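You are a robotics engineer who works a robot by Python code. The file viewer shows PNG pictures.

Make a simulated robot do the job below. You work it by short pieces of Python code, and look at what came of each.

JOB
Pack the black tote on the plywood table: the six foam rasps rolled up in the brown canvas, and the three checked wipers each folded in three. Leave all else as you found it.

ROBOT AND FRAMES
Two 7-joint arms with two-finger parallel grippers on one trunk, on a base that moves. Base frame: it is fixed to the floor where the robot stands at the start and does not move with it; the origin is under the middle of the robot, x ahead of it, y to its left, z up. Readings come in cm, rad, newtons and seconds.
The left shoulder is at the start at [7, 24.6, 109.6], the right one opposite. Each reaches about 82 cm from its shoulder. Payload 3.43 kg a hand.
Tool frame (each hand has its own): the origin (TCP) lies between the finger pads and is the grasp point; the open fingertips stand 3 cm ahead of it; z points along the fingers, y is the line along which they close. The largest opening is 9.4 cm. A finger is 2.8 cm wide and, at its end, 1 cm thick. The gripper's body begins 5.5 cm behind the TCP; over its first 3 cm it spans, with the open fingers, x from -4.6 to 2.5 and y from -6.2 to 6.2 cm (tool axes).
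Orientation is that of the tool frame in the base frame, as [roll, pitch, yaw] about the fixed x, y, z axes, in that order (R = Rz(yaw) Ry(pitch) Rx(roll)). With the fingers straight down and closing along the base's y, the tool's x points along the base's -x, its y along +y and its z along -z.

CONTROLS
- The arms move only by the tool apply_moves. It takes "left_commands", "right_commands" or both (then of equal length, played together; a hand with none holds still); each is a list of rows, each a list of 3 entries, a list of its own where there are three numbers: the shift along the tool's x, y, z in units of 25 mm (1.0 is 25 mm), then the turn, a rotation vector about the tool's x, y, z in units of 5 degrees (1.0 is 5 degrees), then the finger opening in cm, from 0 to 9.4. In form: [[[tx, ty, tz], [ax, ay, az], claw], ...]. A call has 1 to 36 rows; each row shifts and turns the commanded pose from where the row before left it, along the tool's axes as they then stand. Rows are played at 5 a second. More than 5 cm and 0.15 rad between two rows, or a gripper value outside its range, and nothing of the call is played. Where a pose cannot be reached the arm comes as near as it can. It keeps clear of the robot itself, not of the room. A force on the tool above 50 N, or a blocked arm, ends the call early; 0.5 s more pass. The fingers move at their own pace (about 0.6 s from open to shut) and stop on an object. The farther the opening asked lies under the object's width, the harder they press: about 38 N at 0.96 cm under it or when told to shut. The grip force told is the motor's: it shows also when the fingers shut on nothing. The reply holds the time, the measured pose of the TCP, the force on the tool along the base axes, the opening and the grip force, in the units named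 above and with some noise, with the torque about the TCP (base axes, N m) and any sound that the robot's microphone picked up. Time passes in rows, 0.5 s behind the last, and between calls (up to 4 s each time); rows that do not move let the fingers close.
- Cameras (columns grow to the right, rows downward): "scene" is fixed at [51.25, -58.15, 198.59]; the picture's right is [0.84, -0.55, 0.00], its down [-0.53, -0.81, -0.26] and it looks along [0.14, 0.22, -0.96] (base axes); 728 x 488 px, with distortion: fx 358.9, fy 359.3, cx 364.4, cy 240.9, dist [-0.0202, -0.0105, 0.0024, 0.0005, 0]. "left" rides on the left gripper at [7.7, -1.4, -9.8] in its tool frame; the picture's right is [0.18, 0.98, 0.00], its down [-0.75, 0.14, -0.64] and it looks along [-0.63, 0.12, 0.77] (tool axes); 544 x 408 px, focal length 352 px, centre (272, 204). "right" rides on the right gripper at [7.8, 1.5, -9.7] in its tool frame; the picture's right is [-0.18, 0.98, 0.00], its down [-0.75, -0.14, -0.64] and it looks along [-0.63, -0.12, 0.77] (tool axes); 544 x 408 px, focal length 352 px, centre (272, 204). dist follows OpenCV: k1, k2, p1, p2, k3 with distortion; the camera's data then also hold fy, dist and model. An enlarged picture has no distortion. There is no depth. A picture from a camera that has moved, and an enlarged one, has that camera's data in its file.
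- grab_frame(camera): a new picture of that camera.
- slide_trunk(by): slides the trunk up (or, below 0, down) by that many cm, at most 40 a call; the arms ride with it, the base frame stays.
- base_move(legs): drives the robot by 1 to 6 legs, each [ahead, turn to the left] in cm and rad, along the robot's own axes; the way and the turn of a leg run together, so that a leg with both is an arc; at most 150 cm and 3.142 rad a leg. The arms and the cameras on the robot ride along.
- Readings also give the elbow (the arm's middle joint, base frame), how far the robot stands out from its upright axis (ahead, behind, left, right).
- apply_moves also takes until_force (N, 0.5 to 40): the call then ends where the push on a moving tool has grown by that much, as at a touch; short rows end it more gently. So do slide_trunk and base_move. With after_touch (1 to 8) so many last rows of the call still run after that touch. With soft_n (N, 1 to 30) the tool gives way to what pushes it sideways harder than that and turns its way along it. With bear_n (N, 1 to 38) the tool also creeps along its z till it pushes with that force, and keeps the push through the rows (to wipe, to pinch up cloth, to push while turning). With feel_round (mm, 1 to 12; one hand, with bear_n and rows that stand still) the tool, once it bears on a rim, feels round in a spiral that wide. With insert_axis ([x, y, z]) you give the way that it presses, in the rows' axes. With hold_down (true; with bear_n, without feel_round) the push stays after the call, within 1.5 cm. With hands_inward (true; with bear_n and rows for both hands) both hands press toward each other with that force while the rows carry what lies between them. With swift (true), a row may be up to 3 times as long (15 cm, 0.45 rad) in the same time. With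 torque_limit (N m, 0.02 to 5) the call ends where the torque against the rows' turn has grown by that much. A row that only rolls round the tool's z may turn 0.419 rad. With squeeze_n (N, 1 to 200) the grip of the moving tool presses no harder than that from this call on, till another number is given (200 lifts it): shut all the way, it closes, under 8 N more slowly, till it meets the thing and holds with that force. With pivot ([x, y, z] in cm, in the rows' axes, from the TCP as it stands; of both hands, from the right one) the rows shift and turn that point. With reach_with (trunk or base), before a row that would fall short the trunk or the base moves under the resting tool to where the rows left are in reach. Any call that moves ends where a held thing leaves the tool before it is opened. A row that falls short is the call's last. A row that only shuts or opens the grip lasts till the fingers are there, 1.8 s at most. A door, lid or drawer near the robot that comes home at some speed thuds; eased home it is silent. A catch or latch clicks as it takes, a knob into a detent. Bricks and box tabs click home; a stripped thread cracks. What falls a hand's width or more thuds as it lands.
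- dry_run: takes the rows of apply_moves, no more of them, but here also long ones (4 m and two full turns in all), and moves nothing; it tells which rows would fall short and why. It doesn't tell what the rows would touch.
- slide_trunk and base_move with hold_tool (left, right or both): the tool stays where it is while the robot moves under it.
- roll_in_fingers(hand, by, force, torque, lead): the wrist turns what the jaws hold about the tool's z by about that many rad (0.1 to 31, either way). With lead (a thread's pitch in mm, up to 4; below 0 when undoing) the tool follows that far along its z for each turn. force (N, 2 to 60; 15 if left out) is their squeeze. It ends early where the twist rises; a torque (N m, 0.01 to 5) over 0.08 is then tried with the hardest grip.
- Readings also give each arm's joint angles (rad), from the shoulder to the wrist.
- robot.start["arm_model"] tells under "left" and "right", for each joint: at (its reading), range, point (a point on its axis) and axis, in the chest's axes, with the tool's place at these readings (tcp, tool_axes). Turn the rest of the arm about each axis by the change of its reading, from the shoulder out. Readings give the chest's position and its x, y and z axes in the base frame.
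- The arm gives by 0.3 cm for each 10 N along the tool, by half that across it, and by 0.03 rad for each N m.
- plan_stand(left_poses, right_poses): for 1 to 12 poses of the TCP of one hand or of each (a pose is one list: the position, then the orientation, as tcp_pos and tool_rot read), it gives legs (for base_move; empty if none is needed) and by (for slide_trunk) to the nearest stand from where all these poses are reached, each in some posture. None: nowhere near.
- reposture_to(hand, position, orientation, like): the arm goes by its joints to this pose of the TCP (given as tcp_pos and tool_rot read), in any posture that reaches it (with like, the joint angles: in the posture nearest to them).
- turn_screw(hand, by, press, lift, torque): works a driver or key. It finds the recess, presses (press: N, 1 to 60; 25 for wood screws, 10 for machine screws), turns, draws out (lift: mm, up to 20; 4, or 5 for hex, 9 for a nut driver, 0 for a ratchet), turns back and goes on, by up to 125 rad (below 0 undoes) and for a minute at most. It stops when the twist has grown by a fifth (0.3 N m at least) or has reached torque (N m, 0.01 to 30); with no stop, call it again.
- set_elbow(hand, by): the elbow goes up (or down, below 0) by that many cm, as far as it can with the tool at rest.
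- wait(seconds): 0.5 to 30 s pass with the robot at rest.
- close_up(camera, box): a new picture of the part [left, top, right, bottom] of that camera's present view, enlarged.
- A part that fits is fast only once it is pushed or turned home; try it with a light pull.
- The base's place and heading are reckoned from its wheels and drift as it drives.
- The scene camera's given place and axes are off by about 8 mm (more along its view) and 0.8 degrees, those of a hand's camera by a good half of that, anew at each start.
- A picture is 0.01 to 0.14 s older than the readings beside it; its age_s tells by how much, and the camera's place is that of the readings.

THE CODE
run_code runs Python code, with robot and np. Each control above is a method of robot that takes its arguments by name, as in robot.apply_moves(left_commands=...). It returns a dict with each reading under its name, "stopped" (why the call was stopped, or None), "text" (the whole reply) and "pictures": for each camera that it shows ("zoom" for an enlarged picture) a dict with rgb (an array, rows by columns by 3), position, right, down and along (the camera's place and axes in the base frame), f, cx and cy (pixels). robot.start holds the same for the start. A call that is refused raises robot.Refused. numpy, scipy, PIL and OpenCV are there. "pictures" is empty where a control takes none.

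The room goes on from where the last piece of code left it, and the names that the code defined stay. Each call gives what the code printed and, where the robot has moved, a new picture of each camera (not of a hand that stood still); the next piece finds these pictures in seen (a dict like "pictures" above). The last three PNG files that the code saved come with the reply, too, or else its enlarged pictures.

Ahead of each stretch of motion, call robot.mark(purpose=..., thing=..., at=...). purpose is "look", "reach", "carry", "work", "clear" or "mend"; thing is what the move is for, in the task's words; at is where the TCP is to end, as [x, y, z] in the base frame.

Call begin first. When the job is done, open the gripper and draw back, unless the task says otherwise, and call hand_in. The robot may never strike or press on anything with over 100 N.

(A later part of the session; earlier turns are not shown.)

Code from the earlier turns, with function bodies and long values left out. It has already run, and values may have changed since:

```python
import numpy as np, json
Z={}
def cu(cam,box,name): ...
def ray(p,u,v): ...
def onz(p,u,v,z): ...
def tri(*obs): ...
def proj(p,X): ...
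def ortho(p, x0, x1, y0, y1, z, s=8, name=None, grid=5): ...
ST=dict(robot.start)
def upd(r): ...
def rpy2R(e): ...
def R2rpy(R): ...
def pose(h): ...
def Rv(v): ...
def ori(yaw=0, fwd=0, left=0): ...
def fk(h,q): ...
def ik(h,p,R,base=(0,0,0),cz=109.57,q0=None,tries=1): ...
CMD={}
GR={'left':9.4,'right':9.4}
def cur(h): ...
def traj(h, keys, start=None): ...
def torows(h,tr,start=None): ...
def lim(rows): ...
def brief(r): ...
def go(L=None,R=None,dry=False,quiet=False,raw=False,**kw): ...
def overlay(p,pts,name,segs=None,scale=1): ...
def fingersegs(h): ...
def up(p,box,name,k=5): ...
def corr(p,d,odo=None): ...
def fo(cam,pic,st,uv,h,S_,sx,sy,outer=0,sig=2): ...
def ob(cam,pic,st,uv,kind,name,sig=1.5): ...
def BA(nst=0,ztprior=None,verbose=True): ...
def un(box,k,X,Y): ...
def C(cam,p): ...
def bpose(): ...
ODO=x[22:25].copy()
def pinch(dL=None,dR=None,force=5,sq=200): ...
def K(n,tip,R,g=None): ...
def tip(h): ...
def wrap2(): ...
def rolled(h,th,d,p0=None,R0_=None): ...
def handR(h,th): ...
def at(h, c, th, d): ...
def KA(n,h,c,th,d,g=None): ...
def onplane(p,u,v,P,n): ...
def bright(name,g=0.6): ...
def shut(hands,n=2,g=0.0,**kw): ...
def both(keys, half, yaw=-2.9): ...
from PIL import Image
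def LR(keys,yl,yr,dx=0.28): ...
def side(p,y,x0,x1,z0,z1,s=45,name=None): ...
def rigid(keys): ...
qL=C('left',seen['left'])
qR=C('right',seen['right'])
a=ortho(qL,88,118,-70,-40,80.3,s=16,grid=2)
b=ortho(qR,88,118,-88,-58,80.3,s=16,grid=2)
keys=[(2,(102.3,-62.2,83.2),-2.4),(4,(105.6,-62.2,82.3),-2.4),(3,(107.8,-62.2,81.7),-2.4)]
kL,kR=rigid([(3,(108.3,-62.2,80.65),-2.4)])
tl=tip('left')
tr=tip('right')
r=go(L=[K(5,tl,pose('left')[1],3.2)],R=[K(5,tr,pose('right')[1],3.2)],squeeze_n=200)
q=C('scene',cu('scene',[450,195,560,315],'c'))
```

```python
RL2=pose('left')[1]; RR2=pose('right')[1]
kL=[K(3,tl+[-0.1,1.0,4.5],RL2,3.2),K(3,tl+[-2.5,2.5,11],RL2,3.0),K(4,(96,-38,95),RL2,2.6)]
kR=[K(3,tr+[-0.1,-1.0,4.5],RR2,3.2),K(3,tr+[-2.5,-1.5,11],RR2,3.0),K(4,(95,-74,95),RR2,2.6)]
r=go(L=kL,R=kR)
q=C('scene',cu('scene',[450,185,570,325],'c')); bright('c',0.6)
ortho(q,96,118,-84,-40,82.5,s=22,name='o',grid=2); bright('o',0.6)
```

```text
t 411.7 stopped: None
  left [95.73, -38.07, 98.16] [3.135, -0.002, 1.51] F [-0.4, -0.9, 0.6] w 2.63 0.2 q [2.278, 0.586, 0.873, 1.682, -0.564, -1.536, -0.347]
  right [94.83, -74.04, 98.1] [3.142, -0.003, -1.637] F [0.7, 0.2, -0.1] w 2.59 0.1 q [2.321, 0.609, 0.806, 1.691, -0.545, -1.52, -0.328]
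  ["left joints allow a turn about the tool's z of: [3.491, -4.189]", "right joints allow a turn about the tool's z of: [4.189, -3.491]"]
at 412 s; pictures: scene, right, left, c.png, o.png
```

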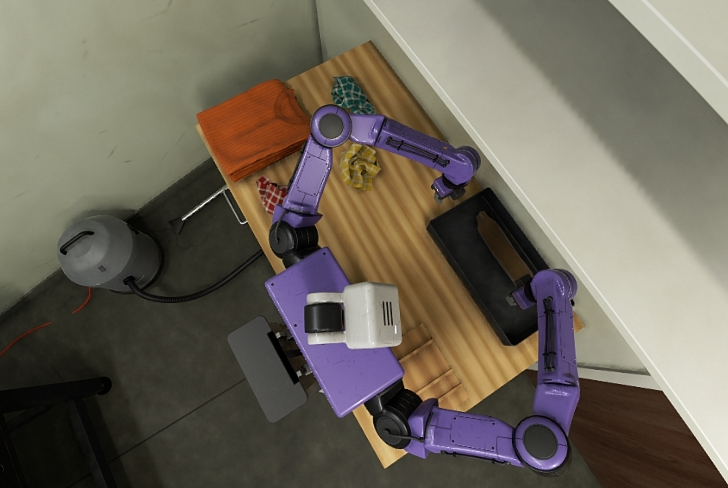

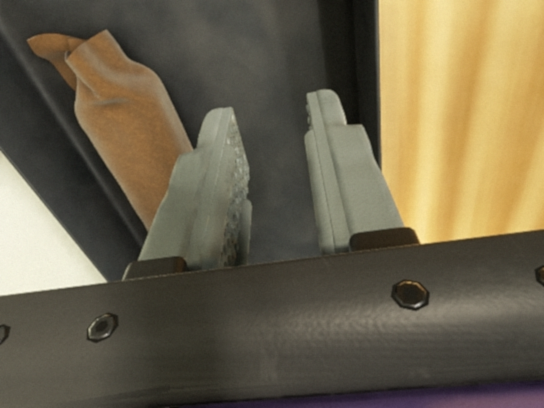

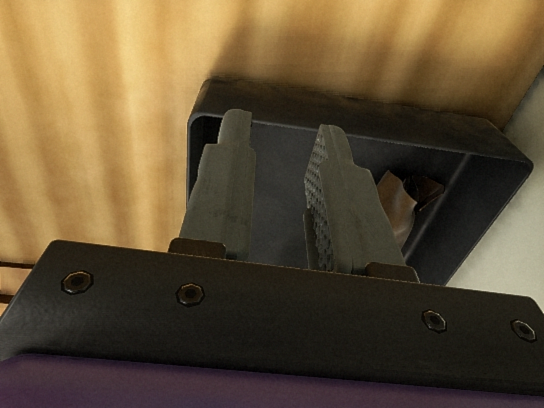

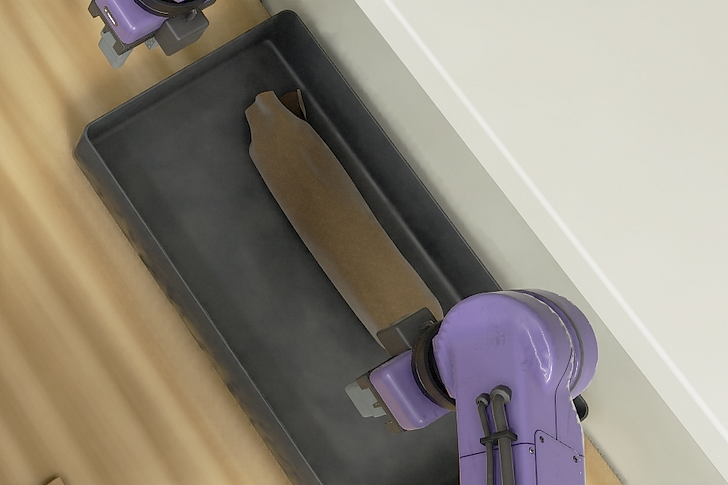

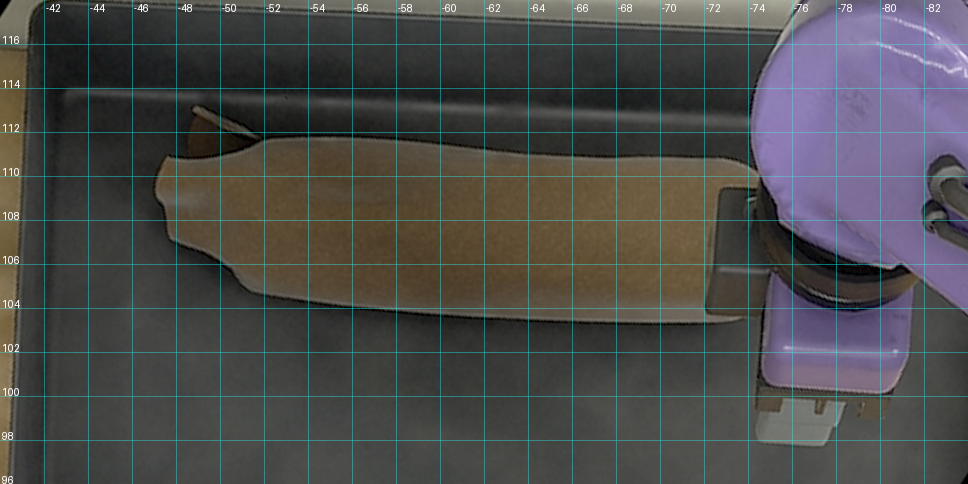

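```python
cu('scene',[325,135,395,200],'y'); cu('scene',[245,165,325,230],'r'); cu('scene',[320,65,390,130],'t')
```

```text
at 412 s; pictures: y.png, r.png, t.png
```

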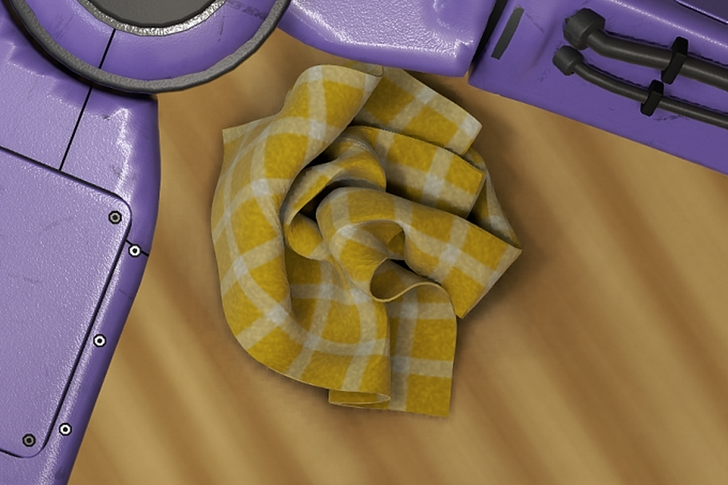

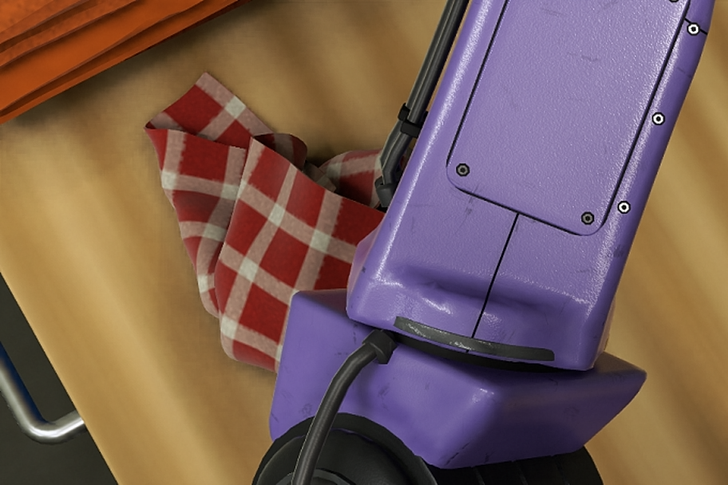

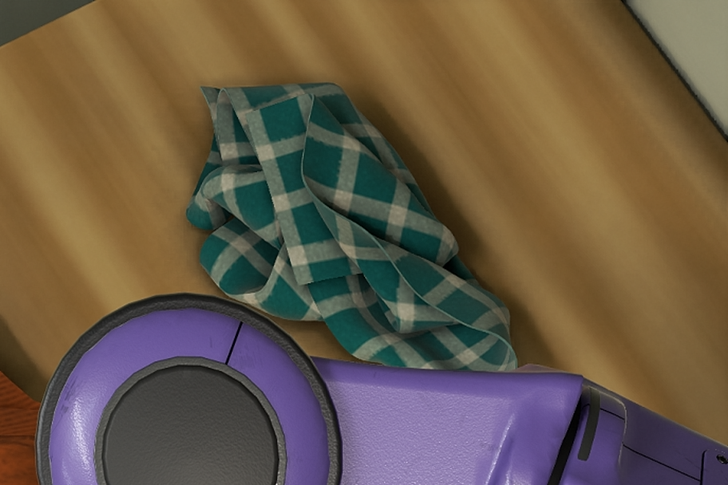

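```python
qy=C('scene',Z['y'])
ortho(qy,72,98,-24,4,80.3,s=32,name='o',grid=1)
for uv in[(447,416),(330,403),(456,300),(222,129),(465,319),(521,250)]: print(uv,onz(qy,*uv,80.2),onz(qy,*uv,82.2))
print(ST['left_joint angles'],ST['robot x, y, heading'])
```

```text
(447, 416) [ 83.01 -19.42  80.2 ] [ 82.47 -20.09  82.2 ]
(330, 403) [ 78.71 -15.81  80.2 ] [ 78.25 -16.54  82.2 ]
(456, 300) [ 86.73 -14.65  80.2 ] [ 86.13 -15.4   82.2 ]
(222, 129) [82.22 -0.78 80.2 ] [81.7  -1.77 82.2 ]
(465, 319) [ 86.54 -15.71  80.2 ] [ 85.94 -16.45  82.2 ]
(521, 250) [ 90.85 -14.18  80.2 ] [ 90.18 -14.94  82.2 ]
[2.278, 0.586, 0.873, 1.682, -0.564, -1.536, -0.347] [43.95, -53.74, -0.025]
at 412 s; pictures: o.png
```

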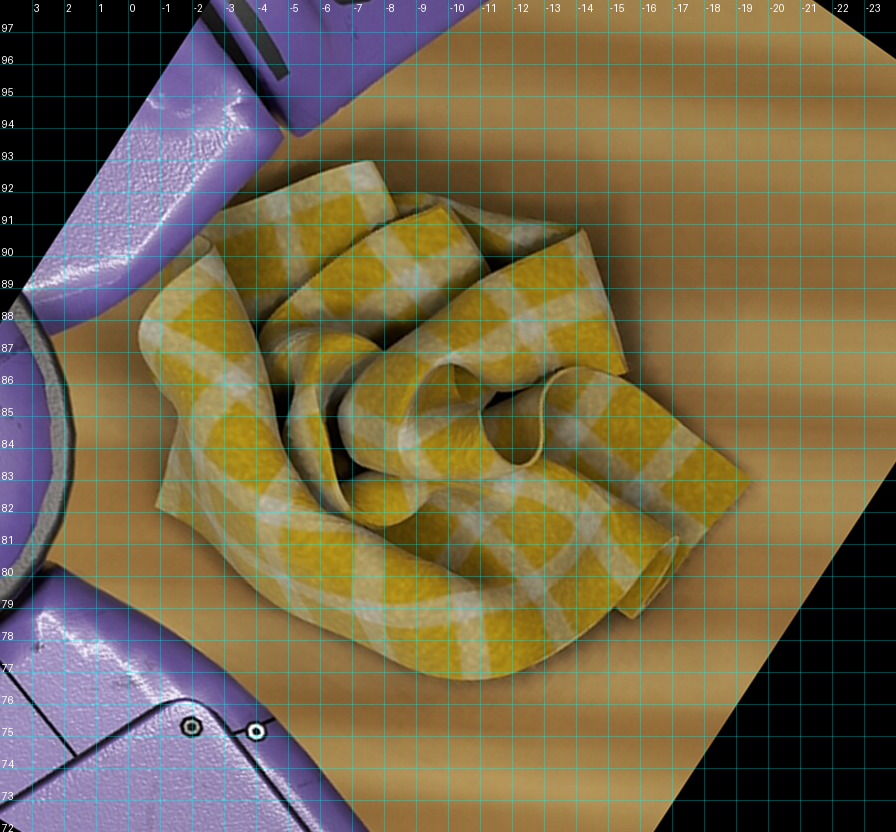

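```python
RA=ori(-218.5)
def oriR(yaw=0,left=65,fwd=0): return Rv([0,0,np.radians(yaw)])@ori(90,fwd,left)
kL=[K(6,(90,-27,93.5),ori(-143),2.6),K(6,(84,-18.5,89),ori(-195),2.6),K(4,(83.0,-17.1,85.5),RA,2.6)]
kR=[K(8,(86,-67,95),oriR(0,33),4),K(8,(79,-58,94),oriR(0,65),5)]
go(L=kL,R=kR,dry=True)
k2=[K(2,(83,-17.1,80.2),RA),K(4,(81,-20,92),ori(-200)),K(6,(77,-28,106),ori(-150)),K(8,(75,-36,116.5),ori(-90))]
go(L=kL+k2,R=kR+[K(10,(79,-58,94),oriR(0,65)),K(10,(75,-41,92),oriR(0,65))],dry=True)
```

```text
{'left_commands': array([2.45, 0.15]), 'right_commands': array([1.66, 0.07])} 16 every row is in reach
{'left_commands': array([4.06, 0.15]), 'right_commands': array([2.5 , 0.07])} 36 every row is in reach
at 412 s; pictures: scene
```

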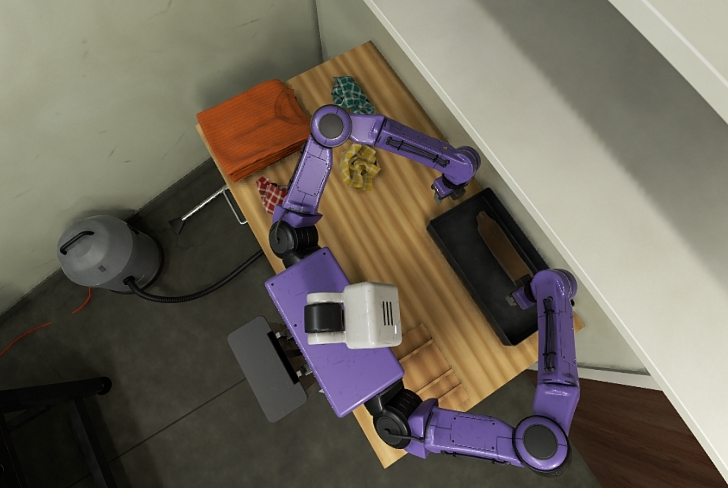

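```python
robot.mark(purpose='reach',thing='corner of the yellow checked wiper',at=[83,-17.1,83.1])
kL=[K(7,(90,-27,93.5),ori(-143),2.6),K(7,(84,-18.5,89),ori(-195),2.6),K(4,(83.0,-17.1,85.5),RA,2.6)]
kR=[K(9,(86,-67,95),oriR(0,33),4),K(9,(79,-58,94),oriR(0,65),5)]
r=go(L=kL,R=kR)
qL=C('left',robot.grab_frame(camera='left')['pictures']['left'])
ortho(qL,74,92,-25,-7,80.2,s=45,name='o',grid=1)
```

```text
t 415.9 stopped: None
  left [82.82, -17.13, 88.61] [3.14, -0.002, -0.674] F [-0.2, -0.8, 0.8] w 2.63 0.0 q [2.255, 1.606, 0.826, 2.183, -1.033, -1.857, -2.615]
  right [78.81, -60.7, 95.38] [-3.135, 1.133, -1.566] F [1.1, 2.2, 0.7] w 4.99 0.0 q [1.861, 1.227, 1.045, 2.351, -0.438, -0.569, -1.119]
  ["left joints allow a turn about the tool's z of: [0.349, -5.585]", "right joints allow a turn about the tool's z of: [5.411, -2.094]"]
at 416 s; pictures: scene, right, left, o.png
```

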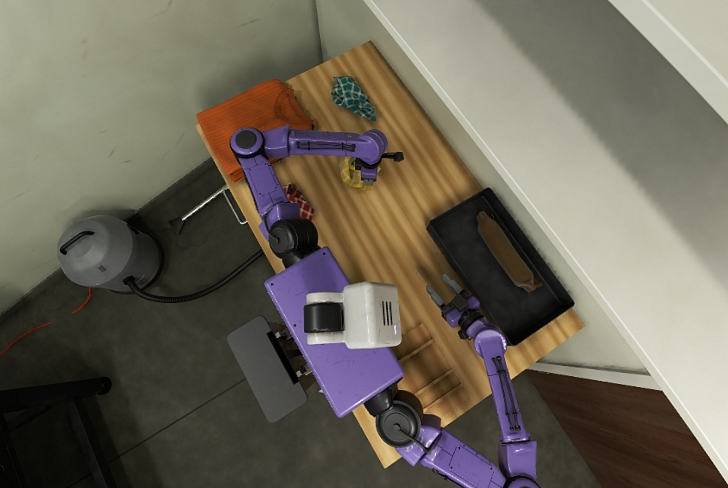

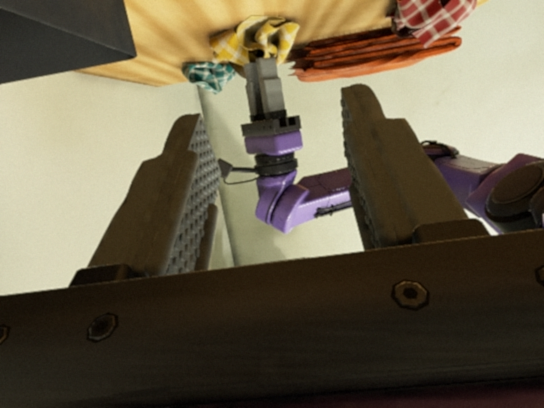

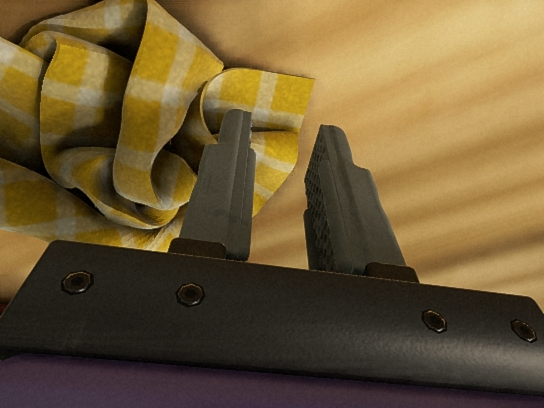

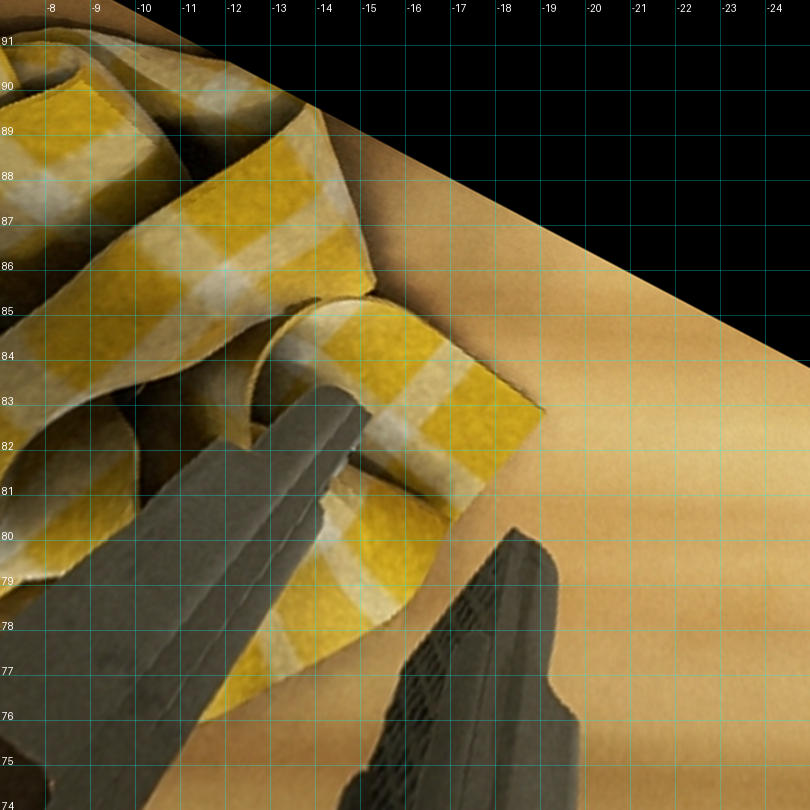

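```python
p=cu('right',[200,0,320,90],'a'); 
Image.open('a.png').rotate(180).resize((1088,816)).save('a.png')
p2=cu('left',[170,30,350,200],'b')
X,e=tri((qL,315,79),(qy,447,416)); print(X,e)
```

```text
[ 82.92 -19.31  80.34] [0.16, 0.16]
at 416 s; pictures: a.png, b.png
```

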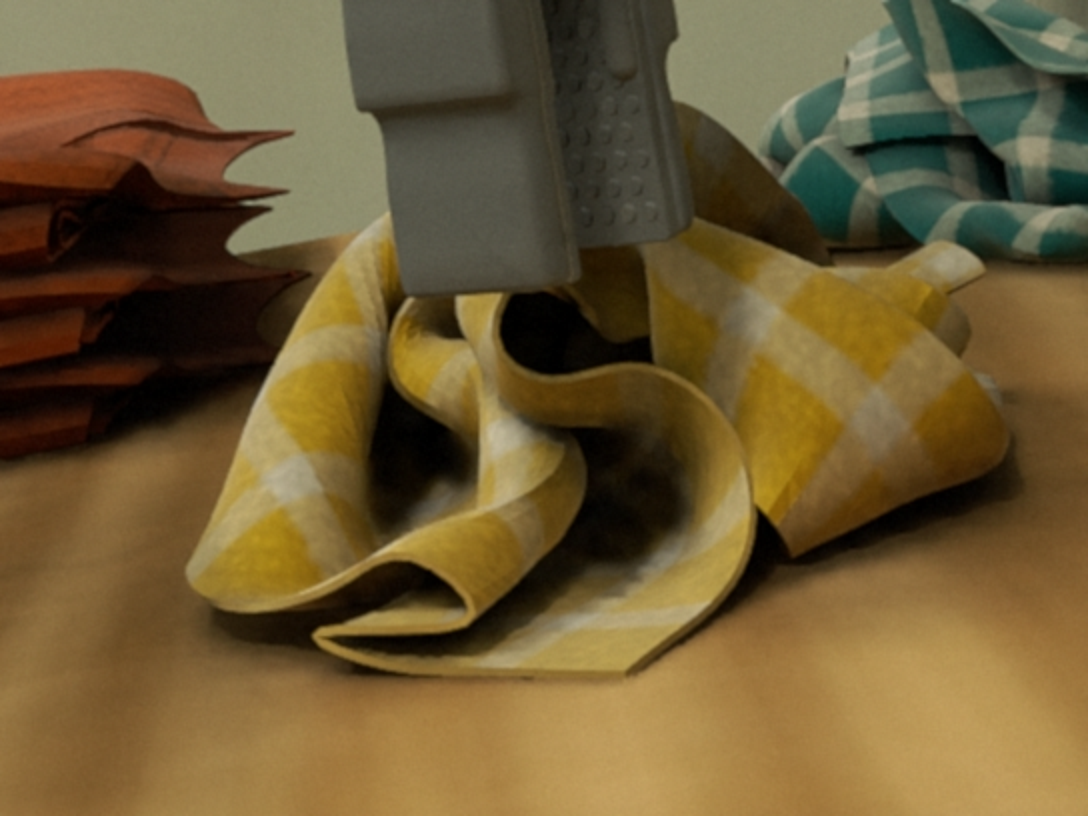

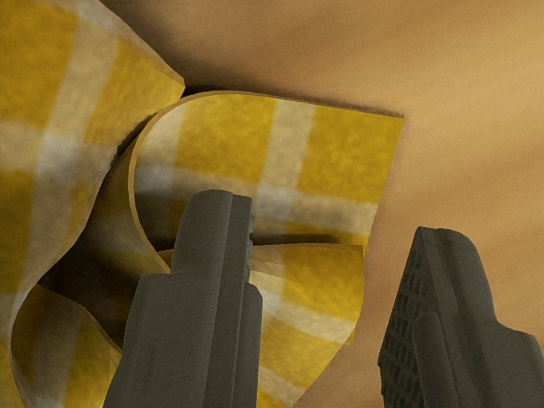

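```python
pl=np.array([83.12,-16.95,80.2])
r=go(L=[K(3,pl+[0,-0.15,1.2],RA,2.6),K(2,pl,RA,2.6)],quiet=True)
r=upd(robot.apply_moves(left_commands=[[[0,0,0],[0,0,0],2.6]]*5,bear_n=6)); CMD.pop('left',None)
print(tip('left'),ST['left_ft_force'],r['stopped'])
p2=cu('left',[170,30,370,190],'b')
if ST['left_ft_force'][2]>3: shut(['left'],n=2)
p=cu('right',[200,0,320,90],'a'); Image.open('a.png').rotate(180).save('a.png')
p2=cu('left',[170,30,370,190],'c')
```

```text
[ 82.98 -17.02  80.16] [-1.0, -0.4, 5.9] None
[('left', 0.0, 15.8, [0.6, -1.7, 5.2])] None
at 424 s; pictures: scene, left, b.png, a.png, c.png
```

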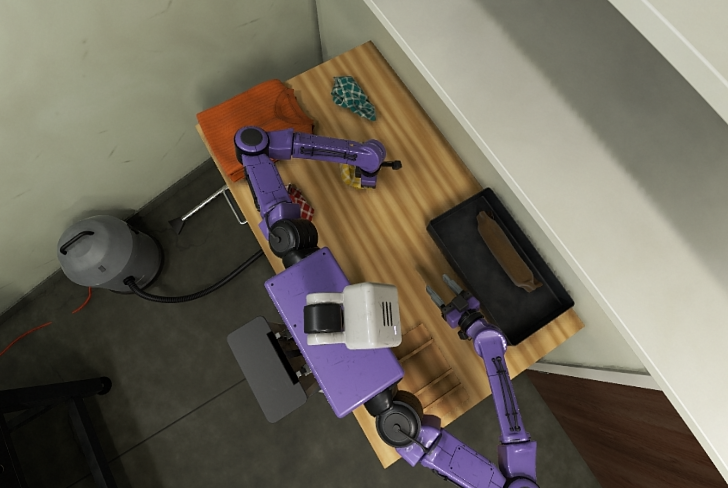

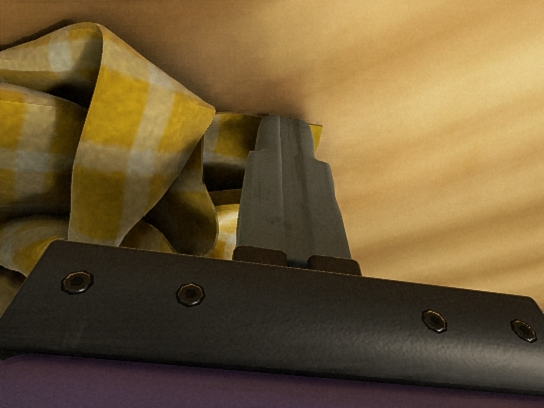

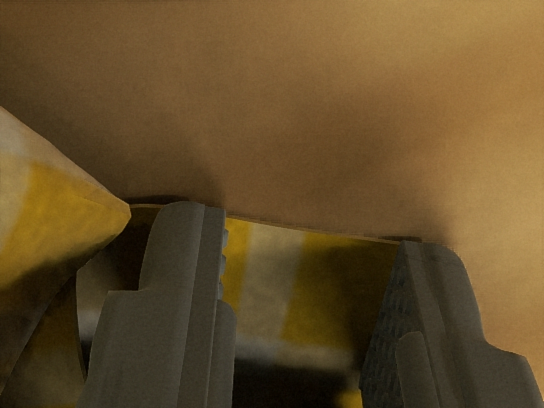

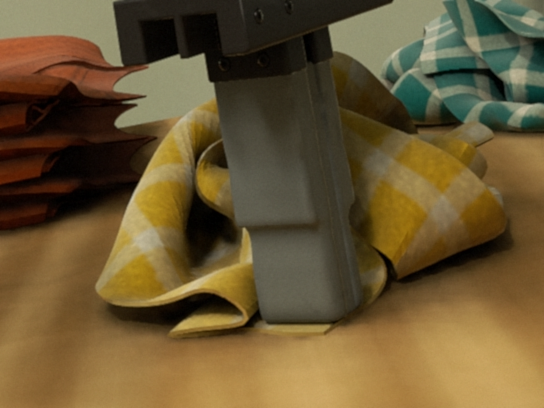

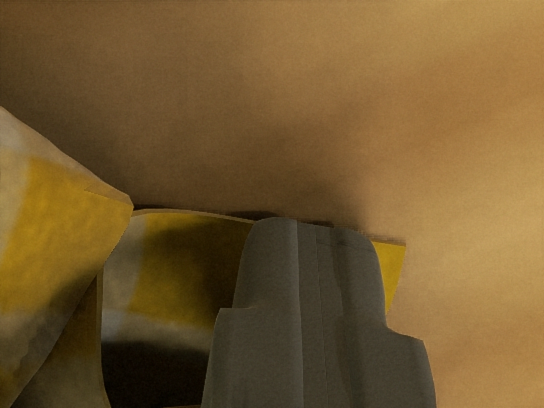

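```python
robot.mark(purpose='mend',thing='corner of the yellow checked wiper',at=[83.3,-16.3,83.1])
E1=np.array([-0.78,0.62,0]); E2=np.array([0.62,0.78,0])
t0=tip('left')
pl=t0+E2*0.75+E1*0.15; pl[2]=80.2
r=go(L=[K(1,t0+[0,0,0.6],RA,0.0),K(3,pl+[0,0,0.6],RA,3.6),K(1,pl,RA,3.6)],quiet=True)
r=upd(robot.apply_moves(left_commands=[[[0,0,0],[0,0,0],3.6]]*5,bear_n=10)); CMD.pop('left',None)
print(tip('left'),ST['left_ft_force'],r['stopped'])
p2=cu('left',[170,30,370,190],'b')
r=upd(robot.apply_moves(left_commands=[[[0,0,0],[0,0,0],0]]*2,bear_n=10)); GR['left']=0
print(tip('left'),ST['left_ft_force'],ST['left_gripper_width'],ST['left_gripper_force'])
p=cu('right',[200,0,320,90],'a'); Image.open('a.png').rotate(180).save('a.png')
p2=cu('left',[170,30,370,190],'c')
```

```text
[ 83.34 -16.33  80.15] [-2.0, 0.2, 10.1] None
[ 83.4  -16.3   80.15] [1.1, 0.4, 9.8] 0.34 5.3
at 432 s; pictures: scene, left, b.png, a.png, c.png
```

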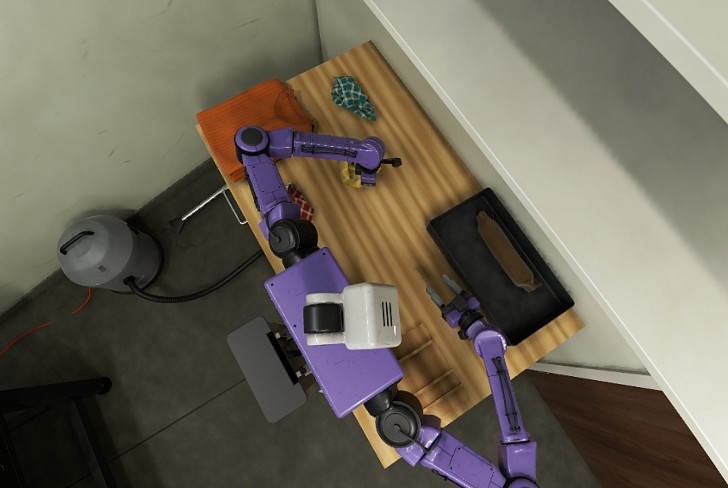

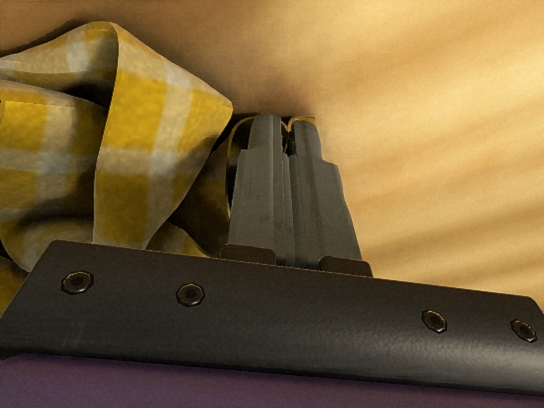

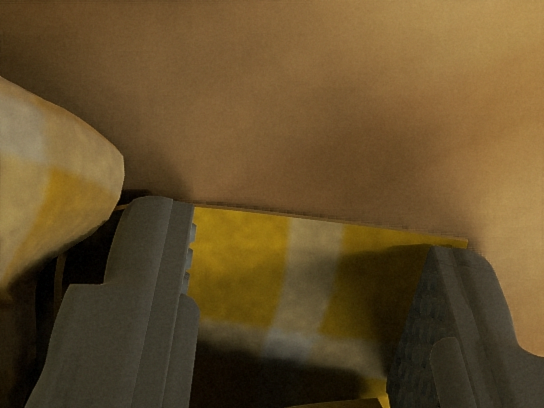

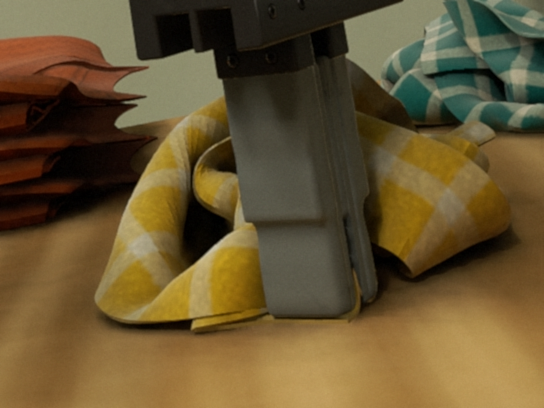

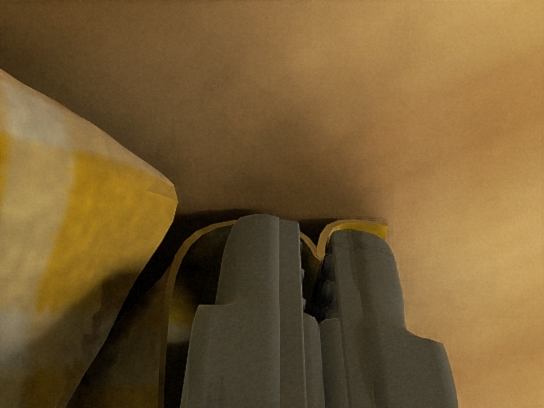

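```python
shut(['left'],n=2,squeeze_n=30)
robot.mark(purpose='work',thing='yellow checked wiper, lifted by a corner to open it out',at=[76,-33,119.5])
k2=[K(3,(82.5,-17,87),ori(-208)),K(4,(81,-18.5,98),ori(-178)),K(6,(78,-24,110),ori(-132)),K(6,(76,-33,116.5),ori(-90))]
go(L=k2,dry=True)
if ST['left_gripper_force']>20:
    r=go(L=k2)
    p=robot.grab_frame(camera='right')['pictures']['right']; Image.fromarray(p['rgb']).rotate(180).resize((1088,816)).save('a.png')
    cu('scene',[320,150,440,290],'b')
```

```text
[('left', 0.24, 38.4, [1.4, 1.3, 12.1])] None
{'left_commands': array([2.94, 0.13])} 19 every row is in reach
t 436.9 stopped: None
  left [76.17, -32.86, 119.16] [-3.133, 0.002, 1.569] F [-0.2, -0.4, -0.1] w 0.23 37.8 q [2.745, 1.002, 1.194, 2.025, 0.182, -2.407, 0.407]
  right [78.77, -60.72, 95.36] [-3.136, 1.133, -1.567] F [1.0, 2.5, 0.9] w 4.99 0.0 q [1.862, 1.229, 1.045, 2.353, -0.438, -0.569, -1.119]
  ["left joints allow a turn about the tool's z of: [3.84, -2.793]"]
at 437 s; pictures: scene, left, a.png, b.png
```

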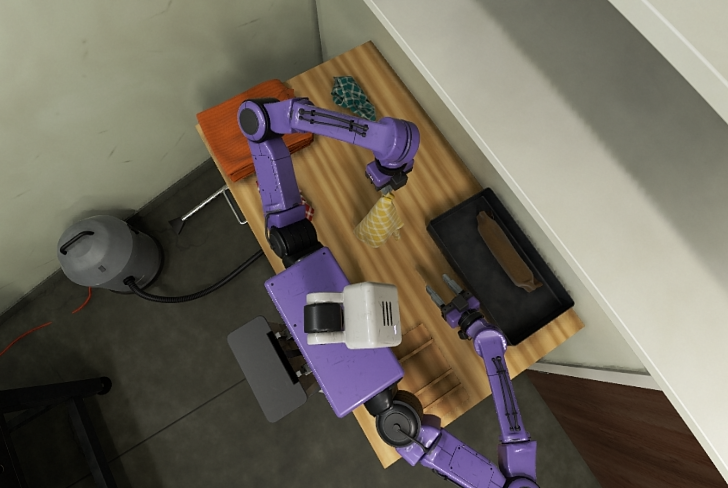

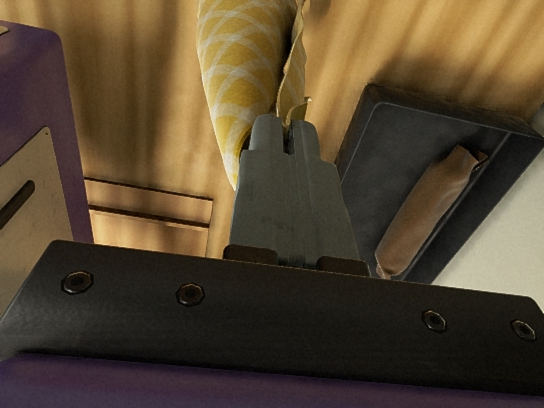

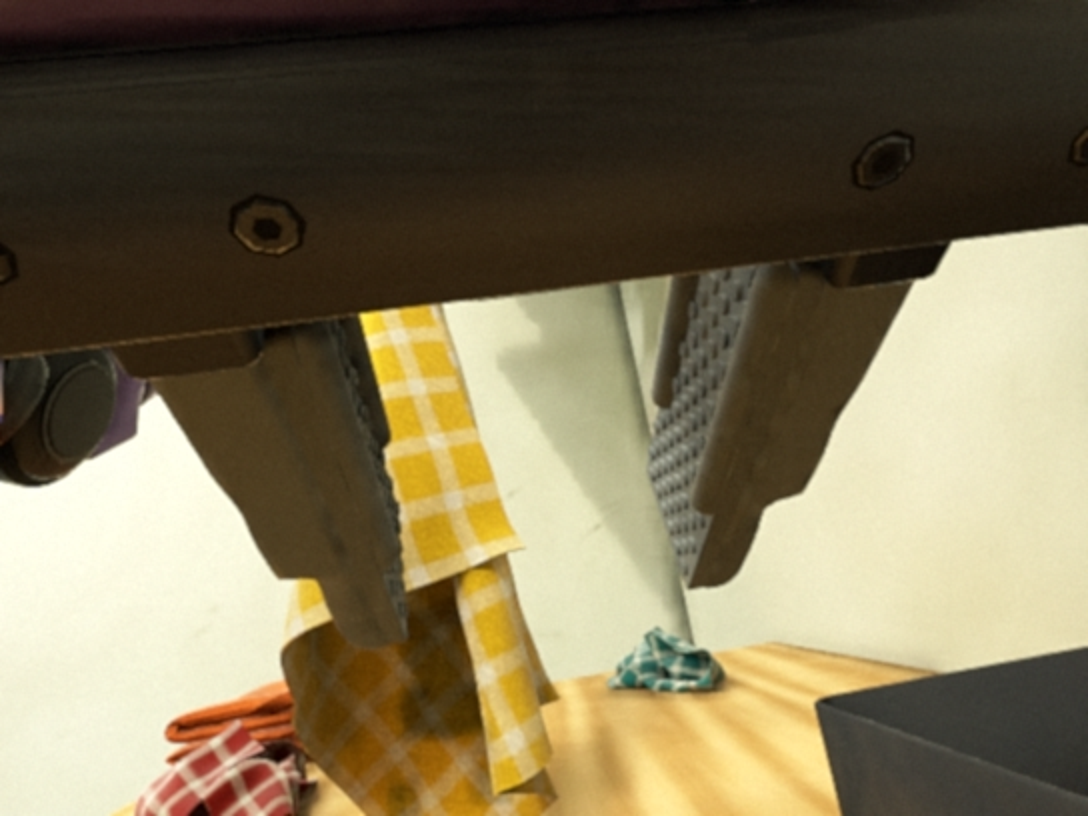

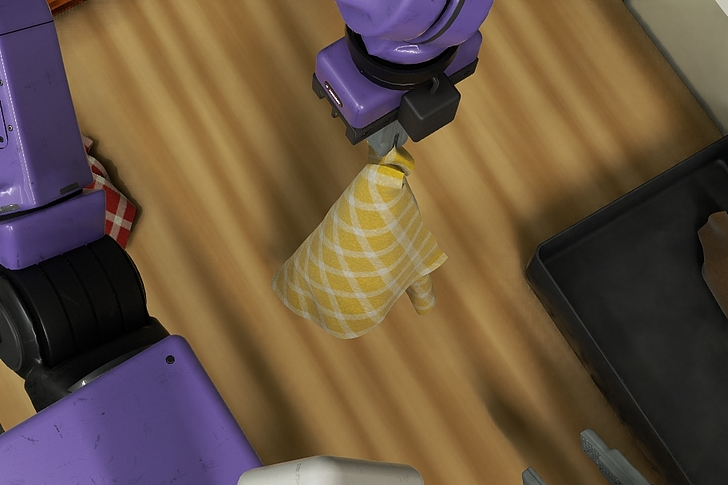

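```python
qS=C('scene',cu('scene',[345,180,425,260],'b'))
pr=cu('right',[230,0,430,150],'a'); qR=C('right',pr)
qL=C('left',cu('left',[180,0,380,150],'c'))
```

```text
at 439 s; pictures: b.png, a.png, c.png
```

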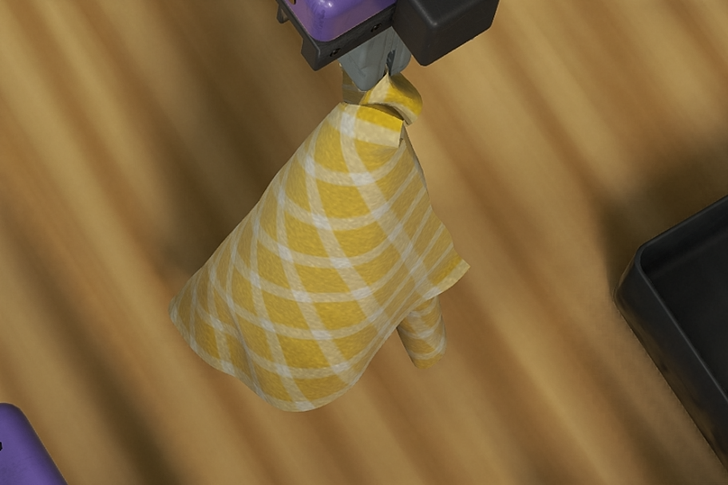

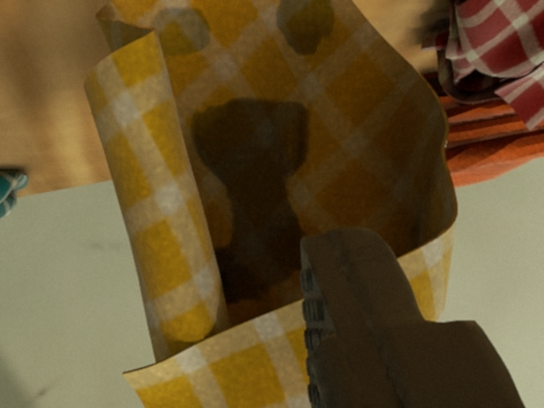

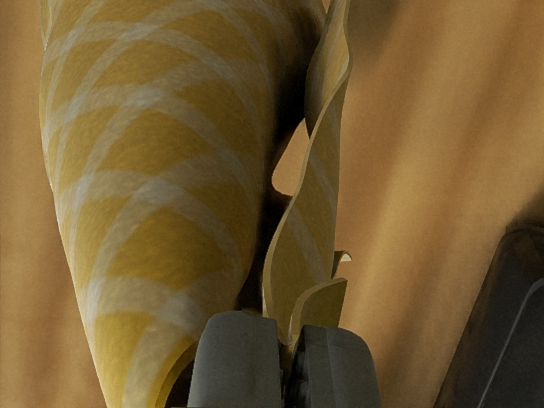

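```python
upd(robot.wait(seconds=2))
qS=C('scene',cu('scene',[345,180,425,260],'b'))
pr=cu('right',[210,0,450,270],'a'); qR=C('right',pr)
```

```text
at 441 s; pictures: scene, b.png, a.png
```

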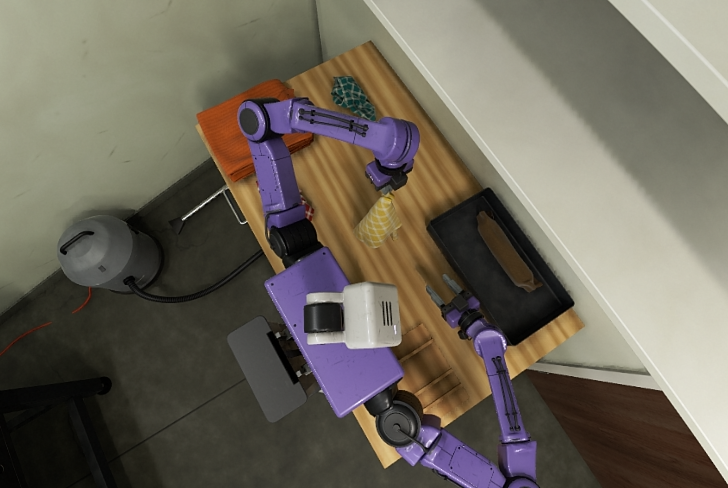

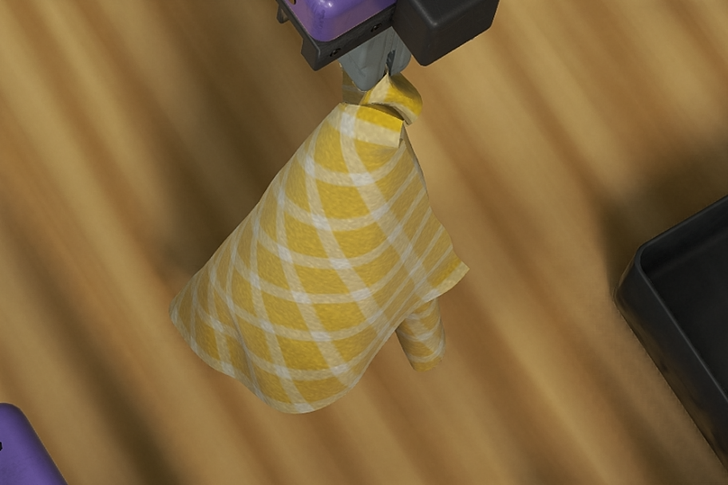

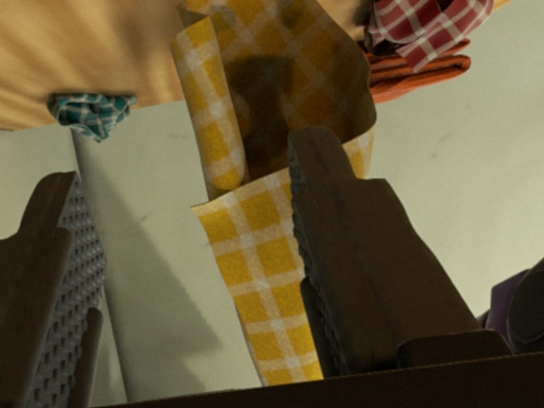

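```python
B,e=tri((qS,469,268),(qR,191,207)); print('B',B,e,np.linalg.norm(B-tip('left')))
def epi(q1,uv,q2,pts):
    # best 3D match of pixel uv in q1 with polyline pts in q2
    best=None
    pts=np.array(pts,float)
    for i in range(len(pts)-1):
        for t in np.linspace(0,1,30):
            w=pts[i]*(1-t)+pts[i+1]*t
            X,e=tri((q1,*uv),(q2,*w))
            if best is None or e[0]<best[1]: best=(X,e[0],w)
    return best
edge2=[(469,268),(450,287),(424,302),(397,327),(372,360),(340,395),(310,412),(280,410),(240,380),(205,360),(180,330),(171,310)]
for uv in[(219,197),(250,183),(289,167),(345,143),(375,125)]: print(uv,epi(qR,uv,qS,edge2))
edge1=[(469,268),(457,250),(443,225),(431,203),(424,172),(410,140),(403,122)]
for uv in[(208,240),(224,278),(236,305),(246,340),(262,385)]: print(uv,epi(qR,uv,qS,edge1))
print(tri((qS,413,369),(qR,210,17)),tri((qS,444,350),(qR,171,43)))
```

```text
B [ 80.55 -38.65  95.48] [0.2, 0.2] 21.885956121475463
(219, 197) (array([ 78.56, -38.83,  95.09]), 0.01, array([433.86, 296.31]))
(250, 183) (array([ 76.62, -38.96,  94.57]), 0.01, array([402.59, 321.83]))
(289, 167) (array([ 74.3 , -39.66,  94.01]), 0.01, array([370.9 , 361.21]))
(345, 143) (array([ 71.16, -40.05,  93.23]), 0.0, array([322.41, 404.97]))
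(375, 125) (array([ 68.57, -36.57,  92.48]), 0.0, array([240., 380.]))
(208, 240) (array([ 79.89, -38.35,  97.7 ]), 0.24, array([460.72, 255.59]))
(224, 278) (array([ 79.21, -38.55, 100.22]), 0.21, array([457., 250.]))
(236, 305) (array([ 78.71, -39.19, 101.92]), 0.22, array([460.31, 254.97]))
(246, 340) (array([ 78.24, -39.52, 104.16]), 0.06, array([458.66, 252.48]))
(262, 385) (array([ 77.56, -37.59, 108.17]), 0.0, array([429.79, 197.66]))
(array([ 77.7 , -39.68,  85.5 ]), [0.1, 0.1]) (array([ 79.75, -39.86,  86.36]), [0.16, 0.16])
at 441 s; pictures: none, as the robot has not moved
```

```python
robot.mark(purpose='reach',thing='second corner of the yellow checked wiper',at=[74.5,-43,98.5])
RB=oriR(36,70); print(RB[:,2])
kL=[K(12,(77,-36,118),ori(-150))]
kR=[K(12,np.array([74.2,-42.7,98.3])-RB[:,2]*7,RB,4.0)]
go(L=kL,R=kR+[K(4,np.array([74.2,-42.7,98.3])+RB[:,2]*2,RB,4.0)],dry=True)
```

```text
[-0.55  0.76 -0.34]
{'left_commands': array([0.38, 0.09]), 'right_commands': array([2.83, 0.05])} 16 every row is in reach
at 441 s; pictures: scene
```

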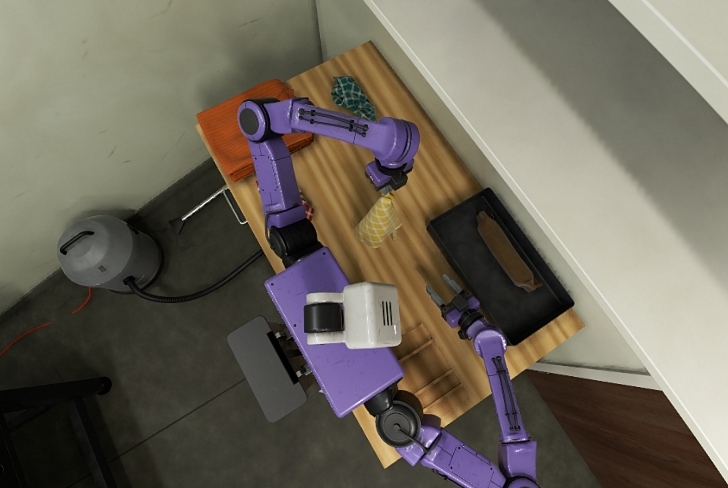

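```python
r=go(L=kL,R=kR)
upd(robot.wait(seconds=1.5))
qS=C('scene',cu('scene',[350,190,430,270],'b'))
pr=robot.grab_frame(camera='right')['pictures']['right']; qR=C('right',pr)
Image.fromarray(pr['rgb']).resize((1088,816)).save('a.png'); bright('a',0.7)
```

```text
t 443.8 stopped: None
  left [77.18, -35.88, 120.66] [3.141, 0.007, 0.523] F [-0.5, -0.6, 0.1] w 0.23 38.3 q [2.475, 0.915, 1.499, 1.941, 0.227, -2.532, -0.421]
  right [79.41, -50.38, 101.83] [-3.117, 1.22, -0.921] F [0.9, 2.8, 0.7] w 3.98 0.0 q [1.724, 0.641, 1.356, 1.85, 0.093, -1.189, -1.213]
  ["left joints allow a turn about the tool's z of: [2.967, -3.84]", "right joints allow a turn about the tool's z of: [4.887, -2.793]"]
at 446 s; pictures: scene, right, left, b.png, a.png
```

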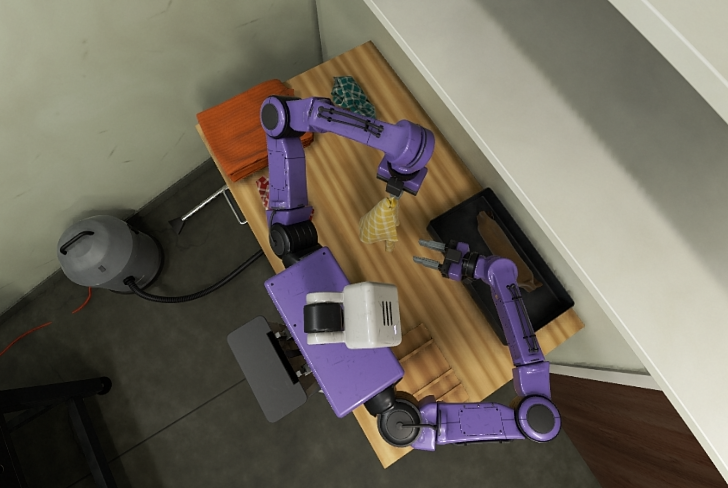

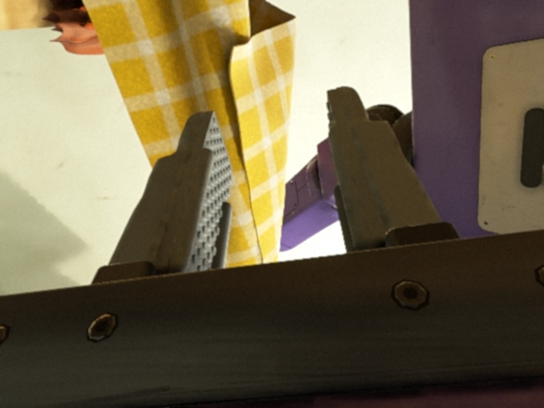

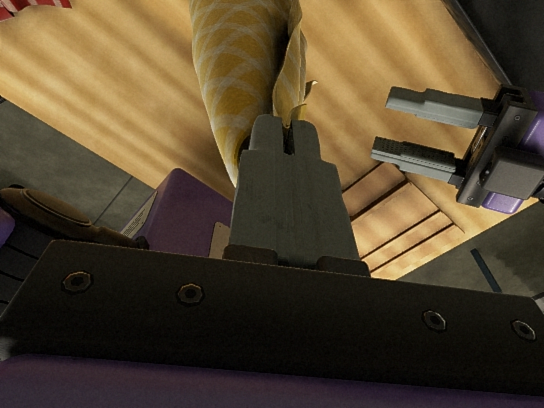

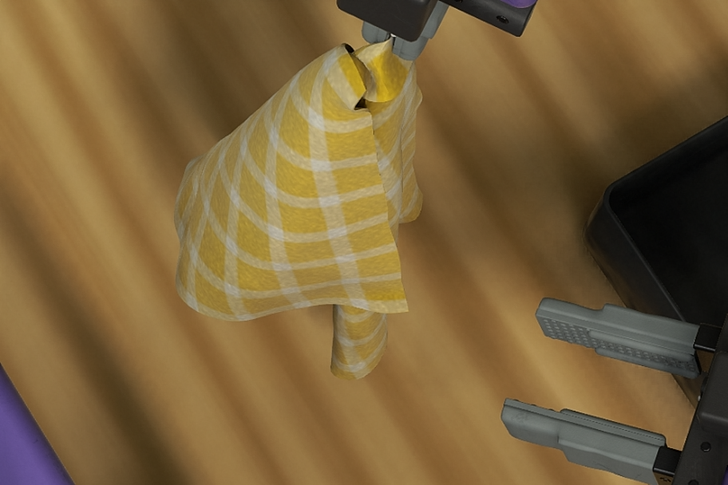

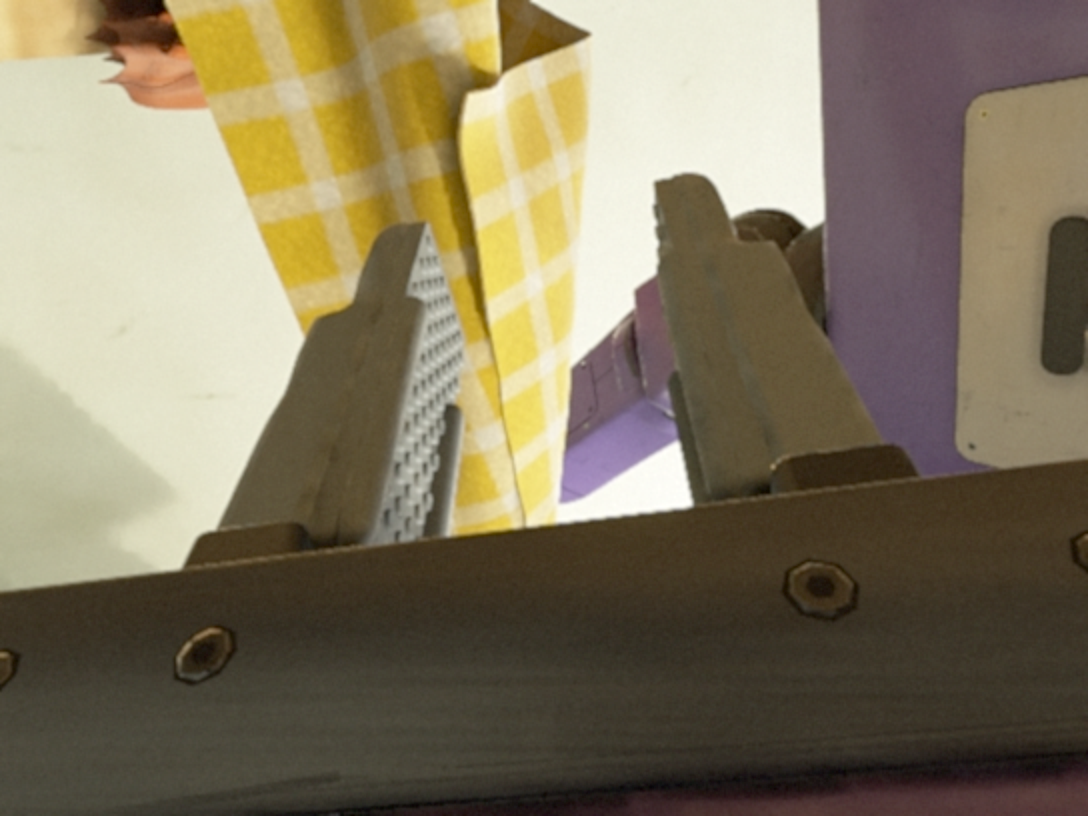

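```python
B,e=tri((qS,409,312),(qR,233,46.5)); print('B',B,e,np.linalg.norm(B-tip('left')))
edge2=[(409,312),(385,312),(360,309),(335,303),(305,306),(270,314),(240,321),(210,317),(185,302),(177,285)]
for uv in[(241,45),(248.5,42.5),(252,36),(265,30)]: print(uv,epi(qR,uv,qS,edge2))
for uv in[(385,312),(360,309),(335,303)]: print('inv',uv,epi(qS,uv,qR,[(233,46.5),(241,45),(248.5,42.5),(252,36),(265,30),(295,17)]))
edge1=[(409,312),(403,285),(399,255),(390,222),(383,190),(376,150),(371,112)]
for uv in[(230,65),(236,100),(243,150),(250,195),(261,255)]: print(uv,epi(qR,uv,qS,edge1))
print(tip('right'),pose('right')[1])
```

```text
B [ 76.14 -42.47  96.83] [0.03, 0.03] 21.86664835419021
(241, 45) (array([ 75.49, -42.06,  96.77]), 0.0, array([393.28, 312.  ]))
(248.5, 42.5) (array([ 74.58, -41.3 ,  96.61]), 0.0, array([368.62, 310.03]))
(252, 36) (array([ 73.61, -40.12,  96.15]), 0.0, array([337.59, 303.62]))
(265, 30) (array([ 72.07, -39.19,  95.77]), 0.0, array([300.17, 307.1 ]))
inv (385, 312) (array([ 75.17, -41.83,  96.71]), 0.0, array([243.84,  44.05]))
inv (360, 309) (array([ 74.3 , -40.99,  96.46]), 0.0, array([249.71,  40.26]))
inv (335, 303) (array([ 73.52, -40.02,  96.13]), 0.0, array([252.45,  35.79]))
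(230, 65) (array([ 76.23, -41.88,  97.63]), 0.01, array([405.48, 296.17]))
(236, 100) (array([ 76.09, -41.49,  99.43]), 0.0, array([402.45, 280.86]))
(243, 150) (array([ 75.96, -40.9 , 102.31]), 0.01, array([399., 255.]))
(250, 195) (array([ 75.69, -40.06, 105.4 ]), 0.01, array([390.31, 223.14]))
(261, 255) (array([ 75.28, -39.07, 110.33]), 0.01, array([380.34, 174.83]))
[ 77.82 -48.06 100.76] [[ 0.21 -0.81 -0.55]
 [-0.27 -0.58  0.76]
 [-0.94 -0.01 -0.34]]
at 446 s; pictures: none, as the robot has not moved
```

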